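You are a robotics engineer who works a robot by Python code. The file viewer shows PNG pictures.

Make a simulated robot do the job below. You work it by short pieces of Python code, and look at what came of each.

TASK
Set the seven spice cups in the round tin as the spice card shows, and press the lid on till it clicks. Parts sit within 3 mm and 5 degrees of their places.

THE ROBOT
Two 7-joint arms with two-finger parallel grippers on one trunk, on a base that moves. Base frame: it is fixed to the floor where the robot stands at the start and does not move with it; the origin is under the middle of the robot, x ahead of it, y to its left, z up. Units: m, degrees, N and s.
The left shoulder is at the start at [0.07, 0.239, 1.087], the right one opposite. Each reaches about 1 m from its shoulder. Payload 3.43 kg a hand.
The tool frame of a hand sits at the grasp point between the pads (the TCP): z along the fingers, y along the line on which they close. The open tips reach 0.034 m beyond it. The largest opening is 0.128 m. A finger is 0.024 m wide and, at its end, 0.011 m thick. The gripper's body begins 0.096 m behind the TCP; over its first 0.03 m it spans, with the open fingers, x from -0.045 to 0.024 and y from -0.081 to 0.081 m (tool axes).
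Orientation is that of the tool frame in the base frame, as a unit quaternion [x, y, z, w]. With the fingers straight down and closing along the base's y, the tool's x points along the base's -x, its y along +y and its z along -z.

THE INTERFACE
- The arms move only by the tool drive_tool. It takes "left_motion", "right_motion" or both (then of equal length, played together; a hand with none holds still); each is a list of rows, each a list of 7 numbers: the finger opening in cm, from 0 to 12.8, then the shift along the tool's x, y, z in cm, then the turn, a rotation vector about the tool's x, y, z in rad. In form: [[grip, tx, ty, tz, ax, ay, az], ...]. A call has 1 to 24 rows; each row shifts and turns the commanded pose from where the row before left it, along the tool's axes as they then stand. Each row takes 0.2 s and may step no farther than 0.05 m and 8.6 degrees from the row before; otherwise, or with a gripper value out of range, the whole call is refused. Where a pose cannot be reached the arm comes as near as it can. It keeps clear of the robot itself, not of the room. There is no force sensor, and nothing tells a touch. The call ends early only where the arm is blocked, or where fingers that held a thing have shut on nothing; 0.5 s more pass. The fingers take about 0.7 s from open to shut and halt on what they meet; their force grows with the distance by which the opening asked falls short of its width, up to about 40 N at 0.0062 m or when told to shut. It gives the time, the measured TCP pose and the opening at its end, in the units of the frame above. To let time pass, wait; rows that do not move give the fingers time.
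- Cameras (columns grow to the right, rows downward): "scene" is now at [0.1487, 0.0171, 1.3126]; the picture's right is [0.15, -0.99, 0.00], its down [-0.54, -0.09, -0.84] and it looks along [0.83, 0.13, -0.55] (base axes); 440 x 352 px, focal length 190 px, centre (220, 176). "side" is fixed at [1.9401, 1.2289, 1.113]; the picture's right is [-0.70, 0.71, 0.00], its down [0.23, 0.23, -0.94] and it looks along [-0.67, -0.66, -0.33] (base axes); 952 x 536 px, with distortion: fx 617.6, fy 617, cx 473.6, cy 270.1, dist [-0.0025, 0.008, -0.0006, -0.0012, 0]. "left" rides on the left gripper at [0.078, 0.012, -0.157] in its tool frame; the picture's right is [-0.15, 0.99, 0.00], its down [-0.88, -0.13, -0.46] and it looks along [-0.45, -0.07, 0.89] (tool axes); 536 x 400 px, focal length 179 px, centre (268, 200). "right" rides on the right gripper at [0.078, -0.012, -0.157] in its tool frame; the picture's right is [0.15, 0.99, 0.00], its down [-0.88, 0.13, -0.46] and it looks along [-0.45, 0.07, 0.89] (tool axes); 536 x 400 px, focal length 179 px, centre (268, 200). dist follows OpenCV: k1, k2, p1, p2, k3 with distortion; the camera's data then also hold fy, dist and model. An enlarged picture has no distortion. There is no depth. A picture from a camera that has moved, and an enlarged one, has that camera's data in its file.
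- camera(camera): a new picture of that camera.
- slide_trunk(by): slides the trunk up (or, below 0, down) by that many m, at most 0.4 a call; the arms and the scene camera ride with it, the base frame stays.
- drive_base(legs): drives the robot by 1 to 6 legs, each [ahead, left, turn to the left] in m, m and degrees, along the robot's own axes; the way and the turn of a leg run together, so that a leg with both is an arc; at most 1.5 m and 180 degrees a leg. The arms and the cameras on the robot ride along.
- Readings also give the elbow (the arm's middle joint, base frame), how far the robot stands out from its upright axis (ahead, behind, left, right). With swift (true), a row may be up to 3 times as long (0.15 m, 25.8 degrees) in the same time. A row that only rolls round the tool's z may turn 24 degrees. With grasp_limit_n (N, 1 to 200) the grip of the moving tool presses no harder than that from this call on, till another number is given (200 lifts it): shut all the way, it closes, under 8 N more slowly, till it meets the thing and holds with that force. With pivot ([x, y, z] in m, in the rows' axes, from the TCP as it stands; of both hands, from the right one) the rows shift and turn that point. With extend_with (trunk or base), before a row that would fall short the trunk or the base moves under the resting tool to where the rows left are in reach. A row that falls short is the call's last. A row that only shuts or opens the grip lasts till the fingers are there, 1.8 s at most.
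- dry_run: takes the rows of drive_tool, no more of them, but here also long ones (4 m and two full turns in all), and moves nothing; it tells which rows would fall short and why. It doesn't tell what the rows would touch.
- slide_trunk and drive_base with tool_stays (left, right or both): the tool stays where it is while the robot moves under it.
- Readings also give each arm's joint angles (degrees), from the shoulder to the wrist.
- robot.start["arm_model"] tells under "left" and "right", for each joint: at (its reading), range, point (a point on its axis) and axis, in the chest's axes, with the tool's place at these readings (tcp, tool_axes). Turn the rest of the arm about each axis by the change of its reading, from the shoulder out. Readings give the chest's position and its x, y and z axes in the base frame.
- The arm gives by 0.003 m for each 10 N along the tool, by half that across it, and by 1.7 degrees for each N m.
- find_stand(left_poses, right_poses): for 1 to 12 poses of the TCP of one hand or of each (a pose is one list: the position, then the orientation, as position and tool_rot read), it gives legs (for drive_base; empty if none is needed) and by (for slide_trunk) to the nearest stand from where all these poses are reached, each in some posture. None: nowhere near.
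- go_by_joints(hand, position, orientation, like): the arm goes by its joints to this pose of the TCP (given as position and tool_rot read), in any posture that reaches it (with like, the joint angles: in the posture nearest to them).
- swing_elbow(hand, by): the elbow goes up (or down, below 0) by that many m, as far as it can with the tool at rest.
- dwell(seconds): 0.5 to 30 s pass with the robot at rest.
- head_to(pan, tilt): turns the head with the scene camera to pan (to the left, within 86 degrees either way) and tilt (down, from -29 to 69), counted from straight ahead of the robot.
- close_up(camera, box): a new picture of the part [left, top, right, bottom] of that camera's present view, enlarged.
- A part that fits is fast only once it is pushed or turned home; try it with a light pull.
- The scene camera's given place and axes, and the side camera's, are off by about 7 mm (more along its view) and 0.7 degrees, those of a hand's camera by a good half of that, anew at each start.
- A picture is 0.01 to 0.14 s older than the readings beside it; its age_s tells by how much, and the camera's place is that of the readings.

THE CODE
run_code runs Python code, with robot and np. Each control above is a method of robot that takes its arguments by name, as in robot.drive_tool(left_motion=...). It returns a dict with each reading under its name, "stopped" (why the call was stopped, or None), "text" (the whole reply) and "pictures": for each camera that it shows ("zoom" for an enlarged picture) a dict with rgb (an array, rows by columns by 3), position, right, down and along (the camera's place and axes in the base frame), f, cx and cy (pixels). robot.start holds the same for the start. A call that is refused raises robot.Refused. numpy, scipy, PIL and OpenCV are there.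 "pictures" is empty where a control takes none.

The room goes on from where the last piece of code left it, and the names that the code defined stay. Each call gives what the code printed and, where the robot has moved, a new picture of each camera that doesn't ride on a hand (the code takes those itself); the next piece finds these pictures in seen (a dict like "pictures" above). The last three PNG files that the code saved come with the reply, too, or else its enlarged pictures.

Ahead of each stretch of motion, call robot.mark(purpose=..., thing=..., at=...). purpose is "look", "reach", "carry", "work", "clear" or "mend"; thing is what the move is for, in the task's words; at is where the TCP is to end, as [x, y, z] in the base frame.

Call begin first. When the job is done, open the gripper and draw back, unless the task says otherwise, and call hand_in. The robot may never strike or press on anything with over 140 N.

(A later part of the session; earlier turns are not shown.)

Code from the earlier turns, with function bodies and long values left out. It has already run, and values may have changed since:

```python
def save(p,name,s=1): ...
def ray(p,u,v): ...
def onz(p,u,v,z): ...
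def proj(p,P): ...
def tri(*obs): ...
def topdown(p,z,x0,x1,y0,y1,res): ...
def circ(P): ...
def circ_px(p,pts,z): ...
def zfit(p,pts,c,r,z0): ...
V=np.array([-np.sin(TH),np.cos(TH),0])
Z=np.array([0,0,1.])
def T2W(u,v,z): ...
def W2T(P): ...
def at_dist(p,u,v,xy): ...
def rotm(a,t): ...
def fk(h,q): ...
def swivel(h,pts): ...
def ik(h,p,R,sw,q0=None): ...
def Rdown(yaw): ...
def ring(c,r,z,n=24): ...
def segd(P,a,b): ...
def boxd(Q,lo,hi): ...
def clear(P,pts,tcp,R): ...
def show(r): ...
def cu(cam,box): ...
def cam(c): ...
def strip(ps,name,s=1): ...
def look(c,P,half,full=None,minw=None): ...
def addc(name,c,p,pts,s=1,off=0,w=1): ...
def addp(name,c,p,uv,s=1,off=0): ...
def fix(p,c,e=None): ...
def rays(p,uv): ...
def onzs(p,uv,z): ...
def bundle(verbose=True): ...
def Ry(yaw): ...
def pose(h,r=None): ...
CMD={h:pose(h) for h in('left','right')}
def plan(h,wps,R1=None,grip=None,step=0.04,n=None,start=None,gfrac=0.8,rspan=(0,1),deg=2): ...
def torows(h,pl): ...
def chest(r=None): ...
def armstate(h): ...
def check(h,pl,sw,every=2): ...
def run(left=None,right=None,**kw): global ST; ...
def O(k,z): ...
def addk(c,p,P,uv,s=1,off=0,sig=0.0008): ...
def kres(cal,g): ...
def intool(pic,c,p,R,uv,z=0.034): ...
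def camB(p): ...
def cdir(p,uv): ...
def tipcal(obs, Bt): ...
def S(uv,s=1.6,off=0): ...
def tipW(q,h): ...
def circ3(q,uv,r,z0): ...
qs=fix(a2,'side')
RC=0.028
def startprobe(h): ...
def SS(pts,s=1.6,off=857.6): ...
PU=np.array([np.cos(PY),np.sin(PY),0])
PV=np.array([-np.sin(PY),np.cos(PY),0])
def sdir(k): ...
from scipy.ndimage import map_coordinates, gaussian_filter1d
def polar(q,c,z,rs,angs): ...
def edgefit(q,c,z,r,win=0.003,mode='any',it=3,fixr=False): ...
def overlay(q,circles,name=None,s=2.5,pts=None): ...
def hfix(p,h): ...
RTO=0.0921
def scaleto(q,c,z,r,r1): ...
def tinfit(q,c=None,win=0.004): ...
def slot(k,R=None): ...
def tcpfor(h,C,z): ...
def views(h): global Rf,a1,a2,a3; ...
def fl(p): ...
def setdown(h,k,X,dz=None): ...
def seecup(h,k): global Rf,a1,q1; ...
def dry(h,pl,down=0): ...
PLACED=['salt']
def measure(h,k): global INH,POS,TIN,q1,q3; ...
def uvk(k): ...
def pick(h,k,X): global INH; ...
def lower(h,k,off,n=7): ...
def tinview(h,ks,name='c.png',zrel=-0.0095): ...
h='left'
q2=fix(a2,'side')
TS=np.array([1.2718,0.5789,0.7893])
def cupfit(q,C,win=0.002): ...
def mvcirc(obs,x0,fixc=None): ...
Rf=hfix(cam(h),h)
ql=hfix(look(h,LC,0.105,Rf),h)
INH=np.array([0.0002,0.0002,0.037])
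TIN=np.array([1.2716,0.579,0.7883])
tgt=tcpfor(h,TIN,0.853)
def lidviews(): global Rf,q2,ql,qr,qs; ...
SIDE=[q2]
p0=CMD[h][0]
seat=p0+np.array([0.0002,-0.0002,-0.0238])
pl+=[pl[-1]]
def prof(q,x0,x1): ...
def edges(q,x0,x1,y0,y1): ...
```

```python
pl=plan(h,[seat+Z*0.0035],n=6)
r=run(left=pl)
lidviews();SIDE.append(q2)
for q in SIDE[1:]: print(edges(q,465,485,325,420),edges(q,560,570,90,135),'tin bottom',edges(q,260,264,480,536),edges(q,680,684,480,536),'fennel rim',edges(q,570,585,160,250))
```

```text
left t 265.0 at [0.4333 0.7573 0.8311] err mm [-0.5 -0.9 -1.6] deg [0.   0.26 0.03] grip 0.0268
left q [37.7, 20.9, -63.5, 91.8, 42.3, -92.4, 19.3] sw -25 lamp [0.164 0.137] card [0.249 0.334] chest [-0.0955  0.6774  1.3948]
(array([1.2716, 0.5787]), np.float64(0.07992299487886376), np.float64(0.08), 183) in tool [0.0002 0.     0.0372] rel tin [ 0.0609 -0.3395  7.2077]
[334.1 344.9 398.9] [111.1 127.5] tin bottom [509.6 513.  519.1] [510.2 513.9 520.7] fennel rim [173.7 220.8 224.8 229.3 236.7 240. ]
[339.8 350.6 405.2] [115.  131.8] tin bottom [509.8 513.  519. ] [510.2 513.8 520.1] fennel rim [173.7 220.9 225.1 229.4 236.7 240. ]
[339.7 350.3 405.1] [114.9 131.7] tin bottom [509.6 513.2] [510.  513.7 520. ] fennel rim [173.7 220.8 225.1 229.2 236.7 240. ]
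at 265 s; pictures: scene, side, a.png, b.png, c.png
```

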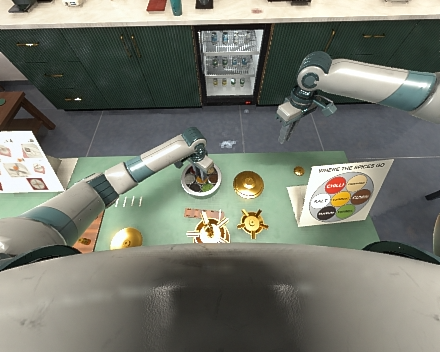

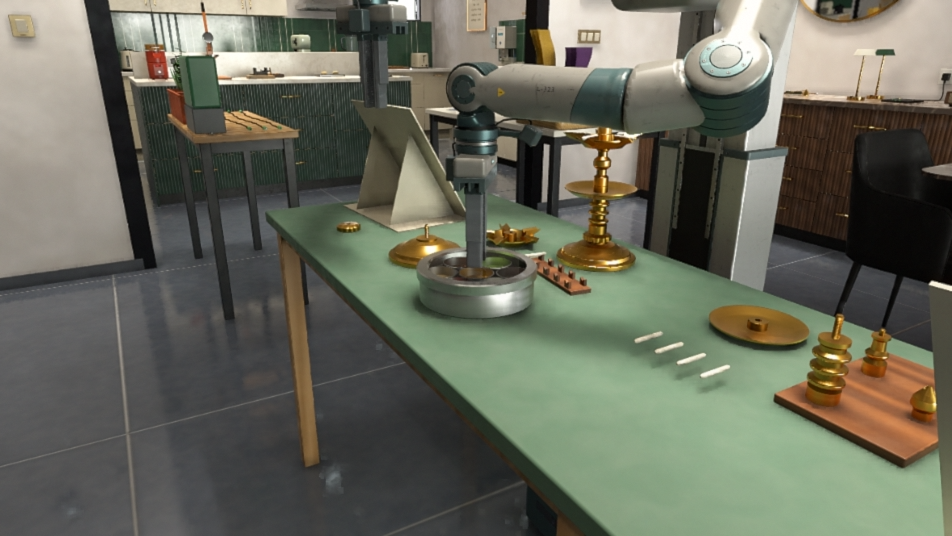

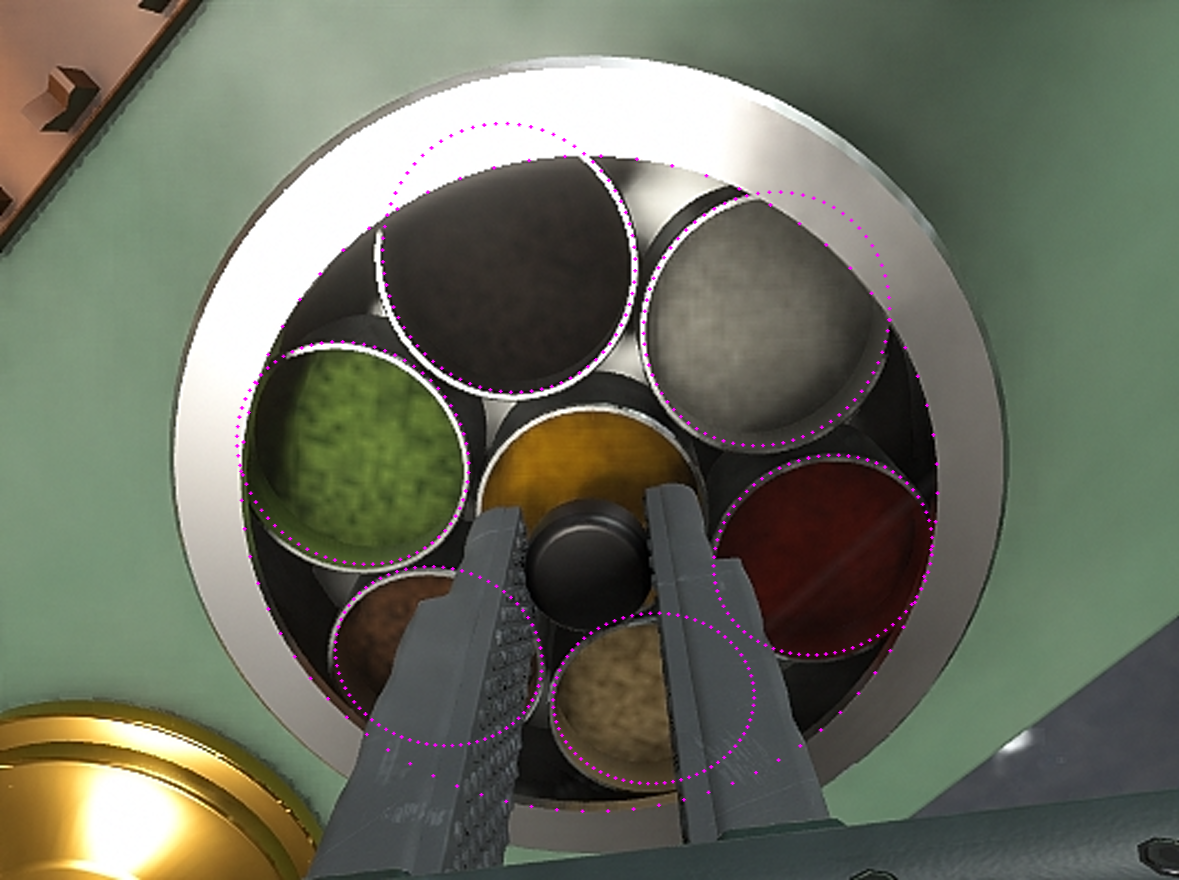

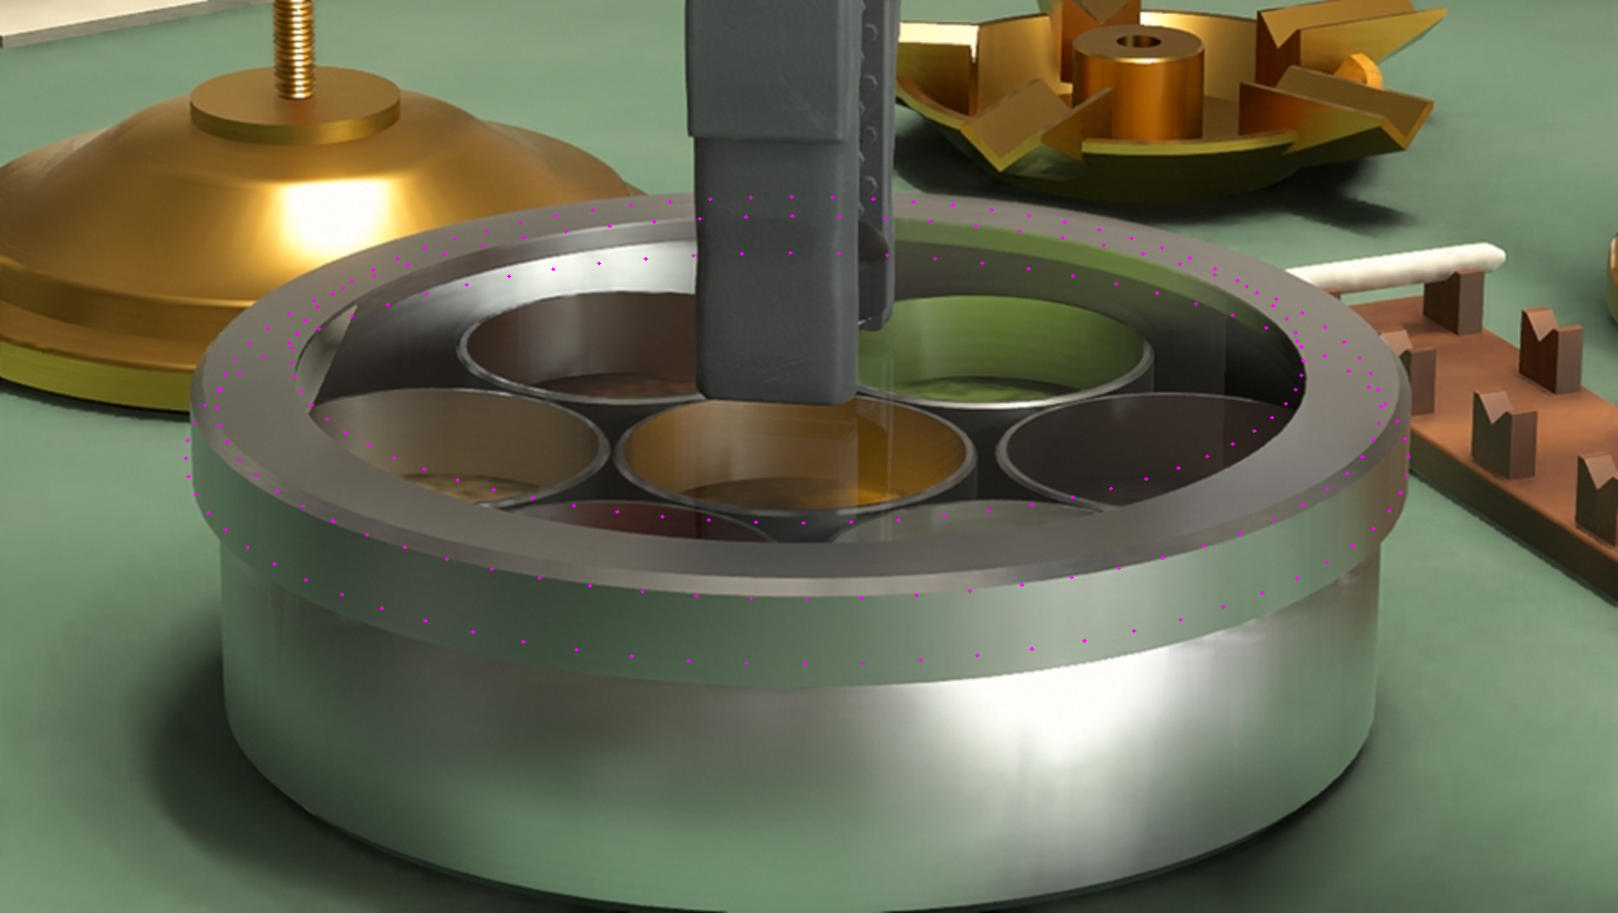

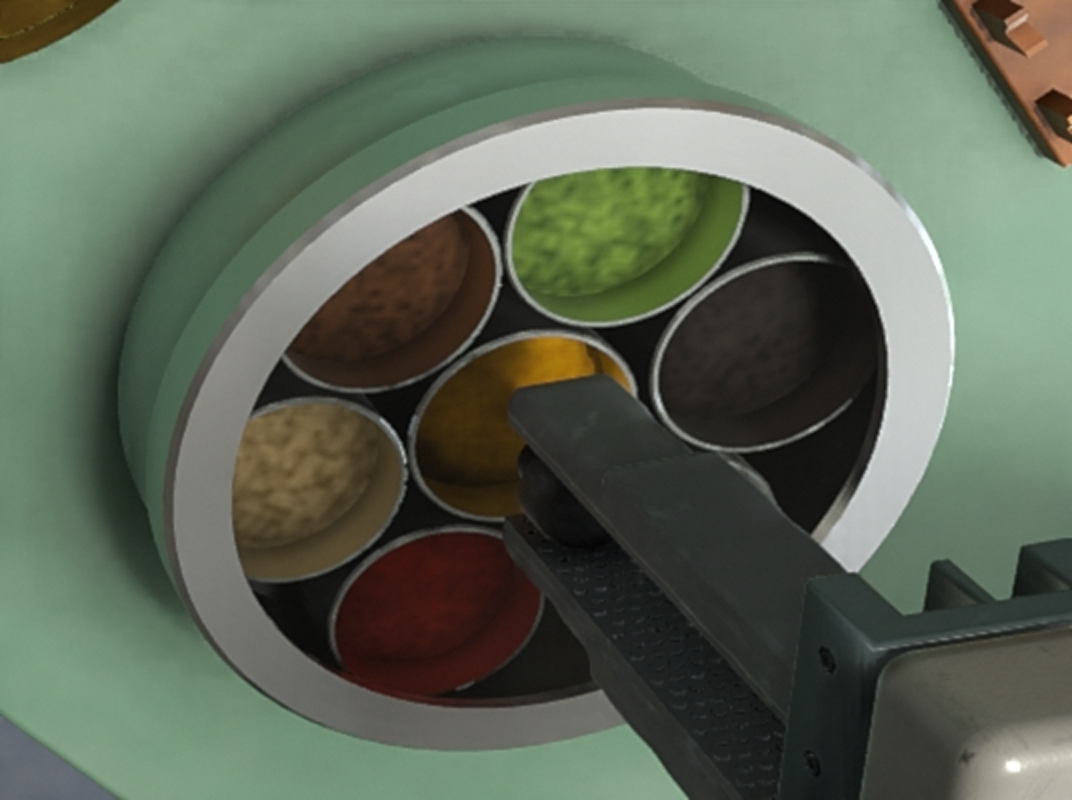

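```python
R=CMD[h][1];end=T2W(0.43,0.85,1.0)
robot.mark(purpose='clear',thing='lid',at=fl(end))
r=run(left=[(6.0,)+CMD[h]]);assert r['left_gripper_width']>0.05
p0=CMD[h][0]
r=run(left=plan(h,[p0+Z*0.09,end],grip=9.0,n=8))
Rf=hfix(cam(h),h);LC=TIN+Z*0.0038;ql=hfix(look(h,LC,0.11,Rf),h)
A=edgefit(ql,LC,LC[2],0.080,0.003,'up');print('lid',A[:4]);cs=[(np.r_[A[0],LC[2]],A[1])]
NOM=dict(salt=90,mustard=150,fennel=210,cumin=270,coriander=330,chilli=30)
for o in PLACED:
    a=np.radians(NOM.get(o,0));N=np.r_[A[0],TIN[2]-0.0103]+(0.06*(PU*np.cos(a)+PV*np.sin(a)) if o in NOM else 0)
    B_=edgefit(hfix(look(h,N,0.036,Rf),h),N,N[2],RC,0.003,'any');print(o,'off place mm',round(np.linalg.norm(B_[0]-N[:2])*1000,1),np.round((B_[0]-N[:2])*1000,1),round(B_[1]*1000,1),B_[3]);cs.append((N,RC))
overlay(ql,cs,'a.png',2.2)
f1_=cu('side',[260,70,860,408]);save(f1_,'b.png',1.6)
```

```text
left t 265.7 at [0.4339 0.7583 0.834 ] err mm [ 0.3 -0.1  1.3] deg [-0.11 -0.2   0.03] grip 0.0598
left q [37.7, 21.0, -63.5, 92.4, 42.0, -92.5, 19.6] sw -25 lamp [0.164 0.137] card [0.25  0.335] chest [-0.0974  0.6781  1.3968]
left t 267.6 at [0.4301 0.8489 1.0027] err mm [-0.2 -1.1  2.7] deg [-0.26 -0.25 -0.07] grip 0.0895
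left q [51.3, 36.8, -62.9, 113.2, 62.1, -102.2, 27.1] sw -21 lamp [0.303 0.195] card [0.283 0.409] chest [-0.0979  0.6792  1.3956]
lid (array([1.2706, 0.5809]), np.float64(0.07988232225913658), np.float64(0.13), 183)
salt off place mm 0.5 [-0.5 -0.2] 28.5 156
mustard off place mm 0.3 [0.1 0.3] 27.3 162
fennel off place mm 1.0 [0.5 0.9] 28.4 140
chilli off place mm 0.3 [ 0.  -0.3] 27.3 179
cumin off place mm 2.1 [-2.1  0. ] 27.9 100
coriander off place mm 1.7 [-1.6 -0.4] 28.4 161
turmeric off place mm 0.9 [ 0.5 -0.7] 28.5 201
at 268 s; pictures: scene, side, a.png, b.png
```

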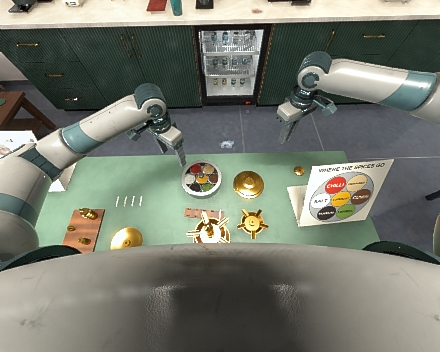

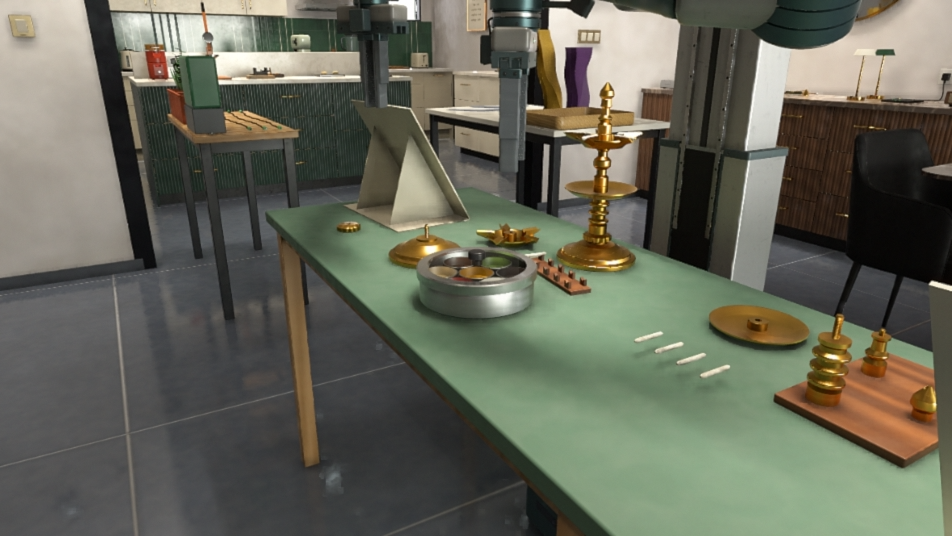

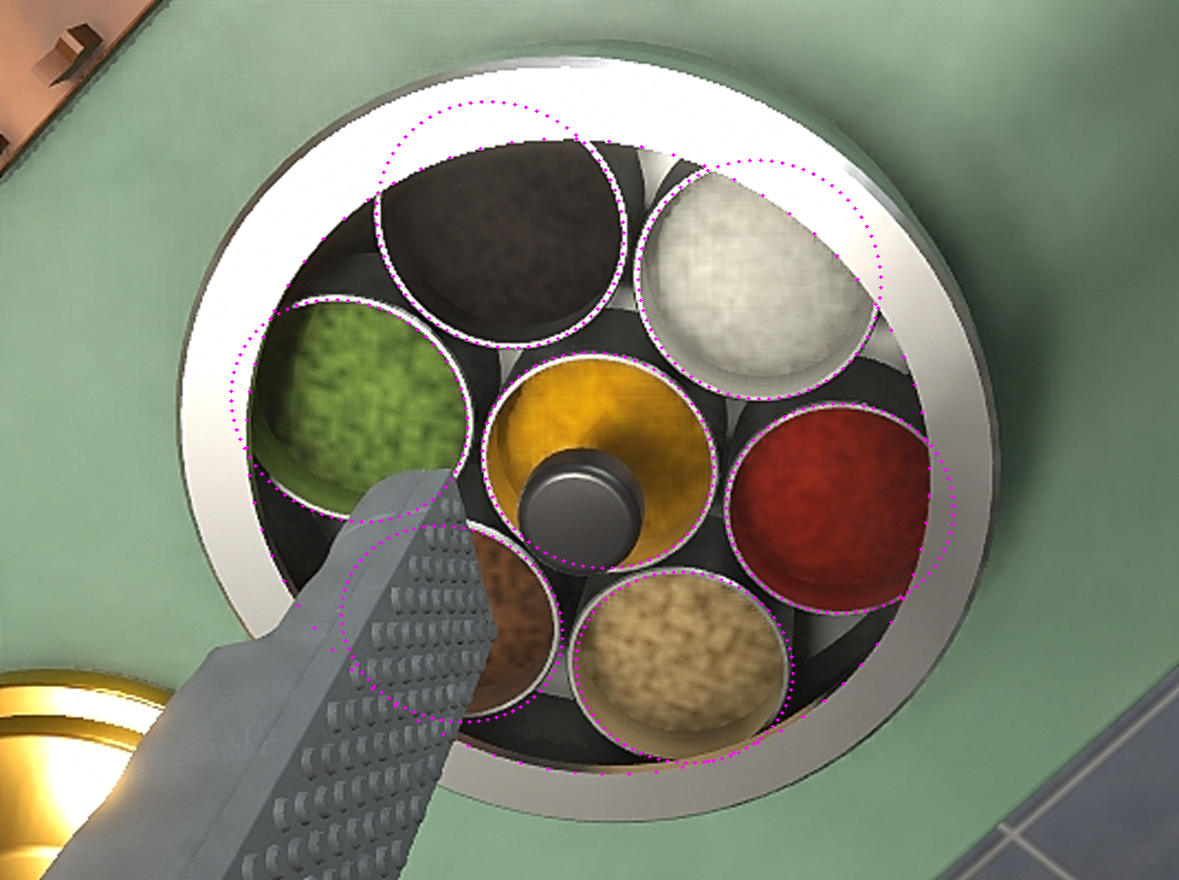

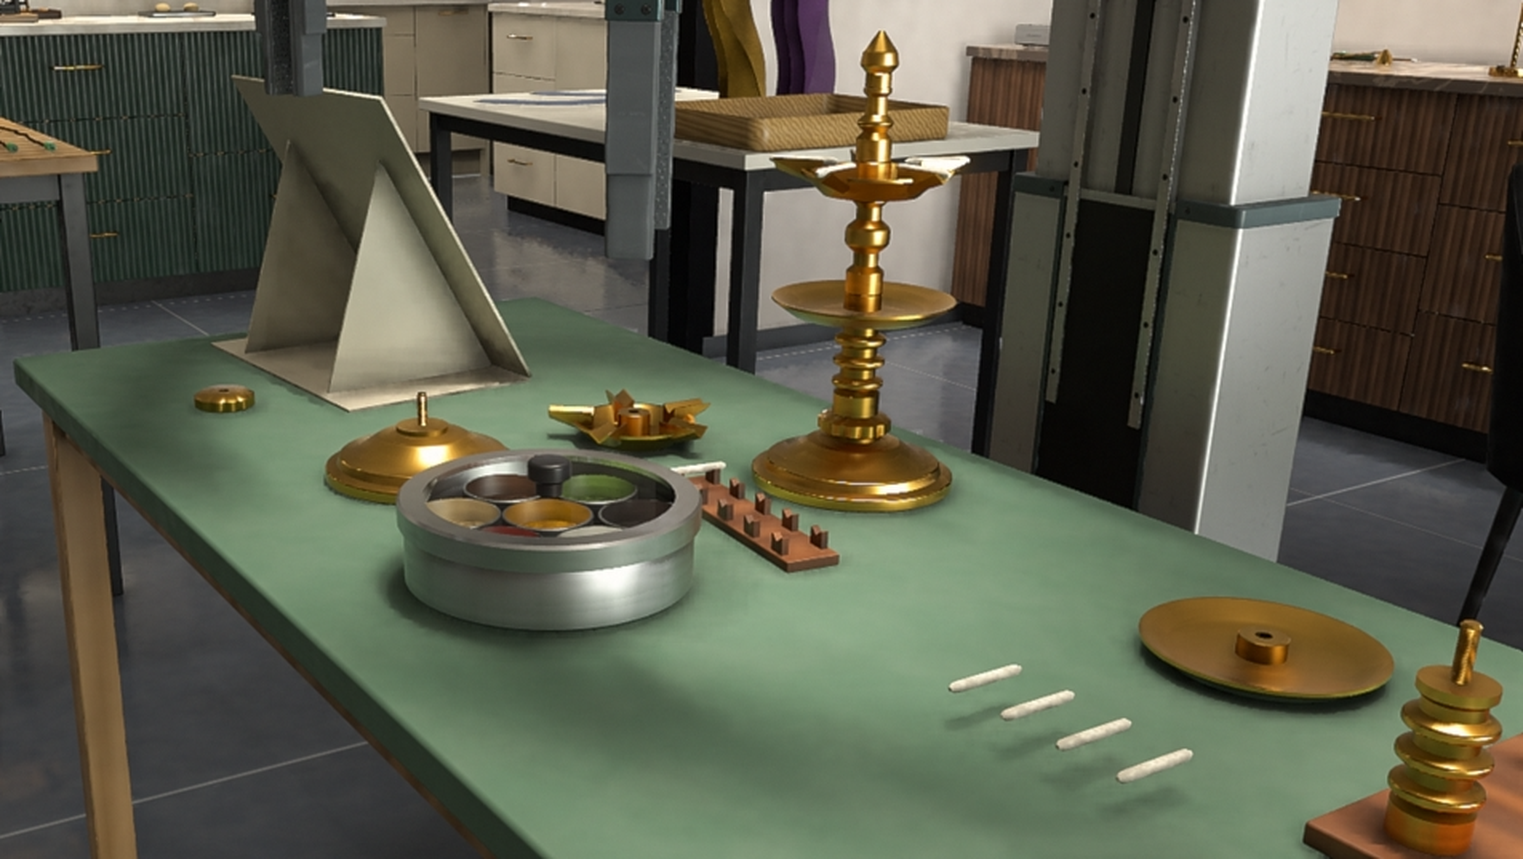

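Request:
hand_in()

```text
Handed in.
```

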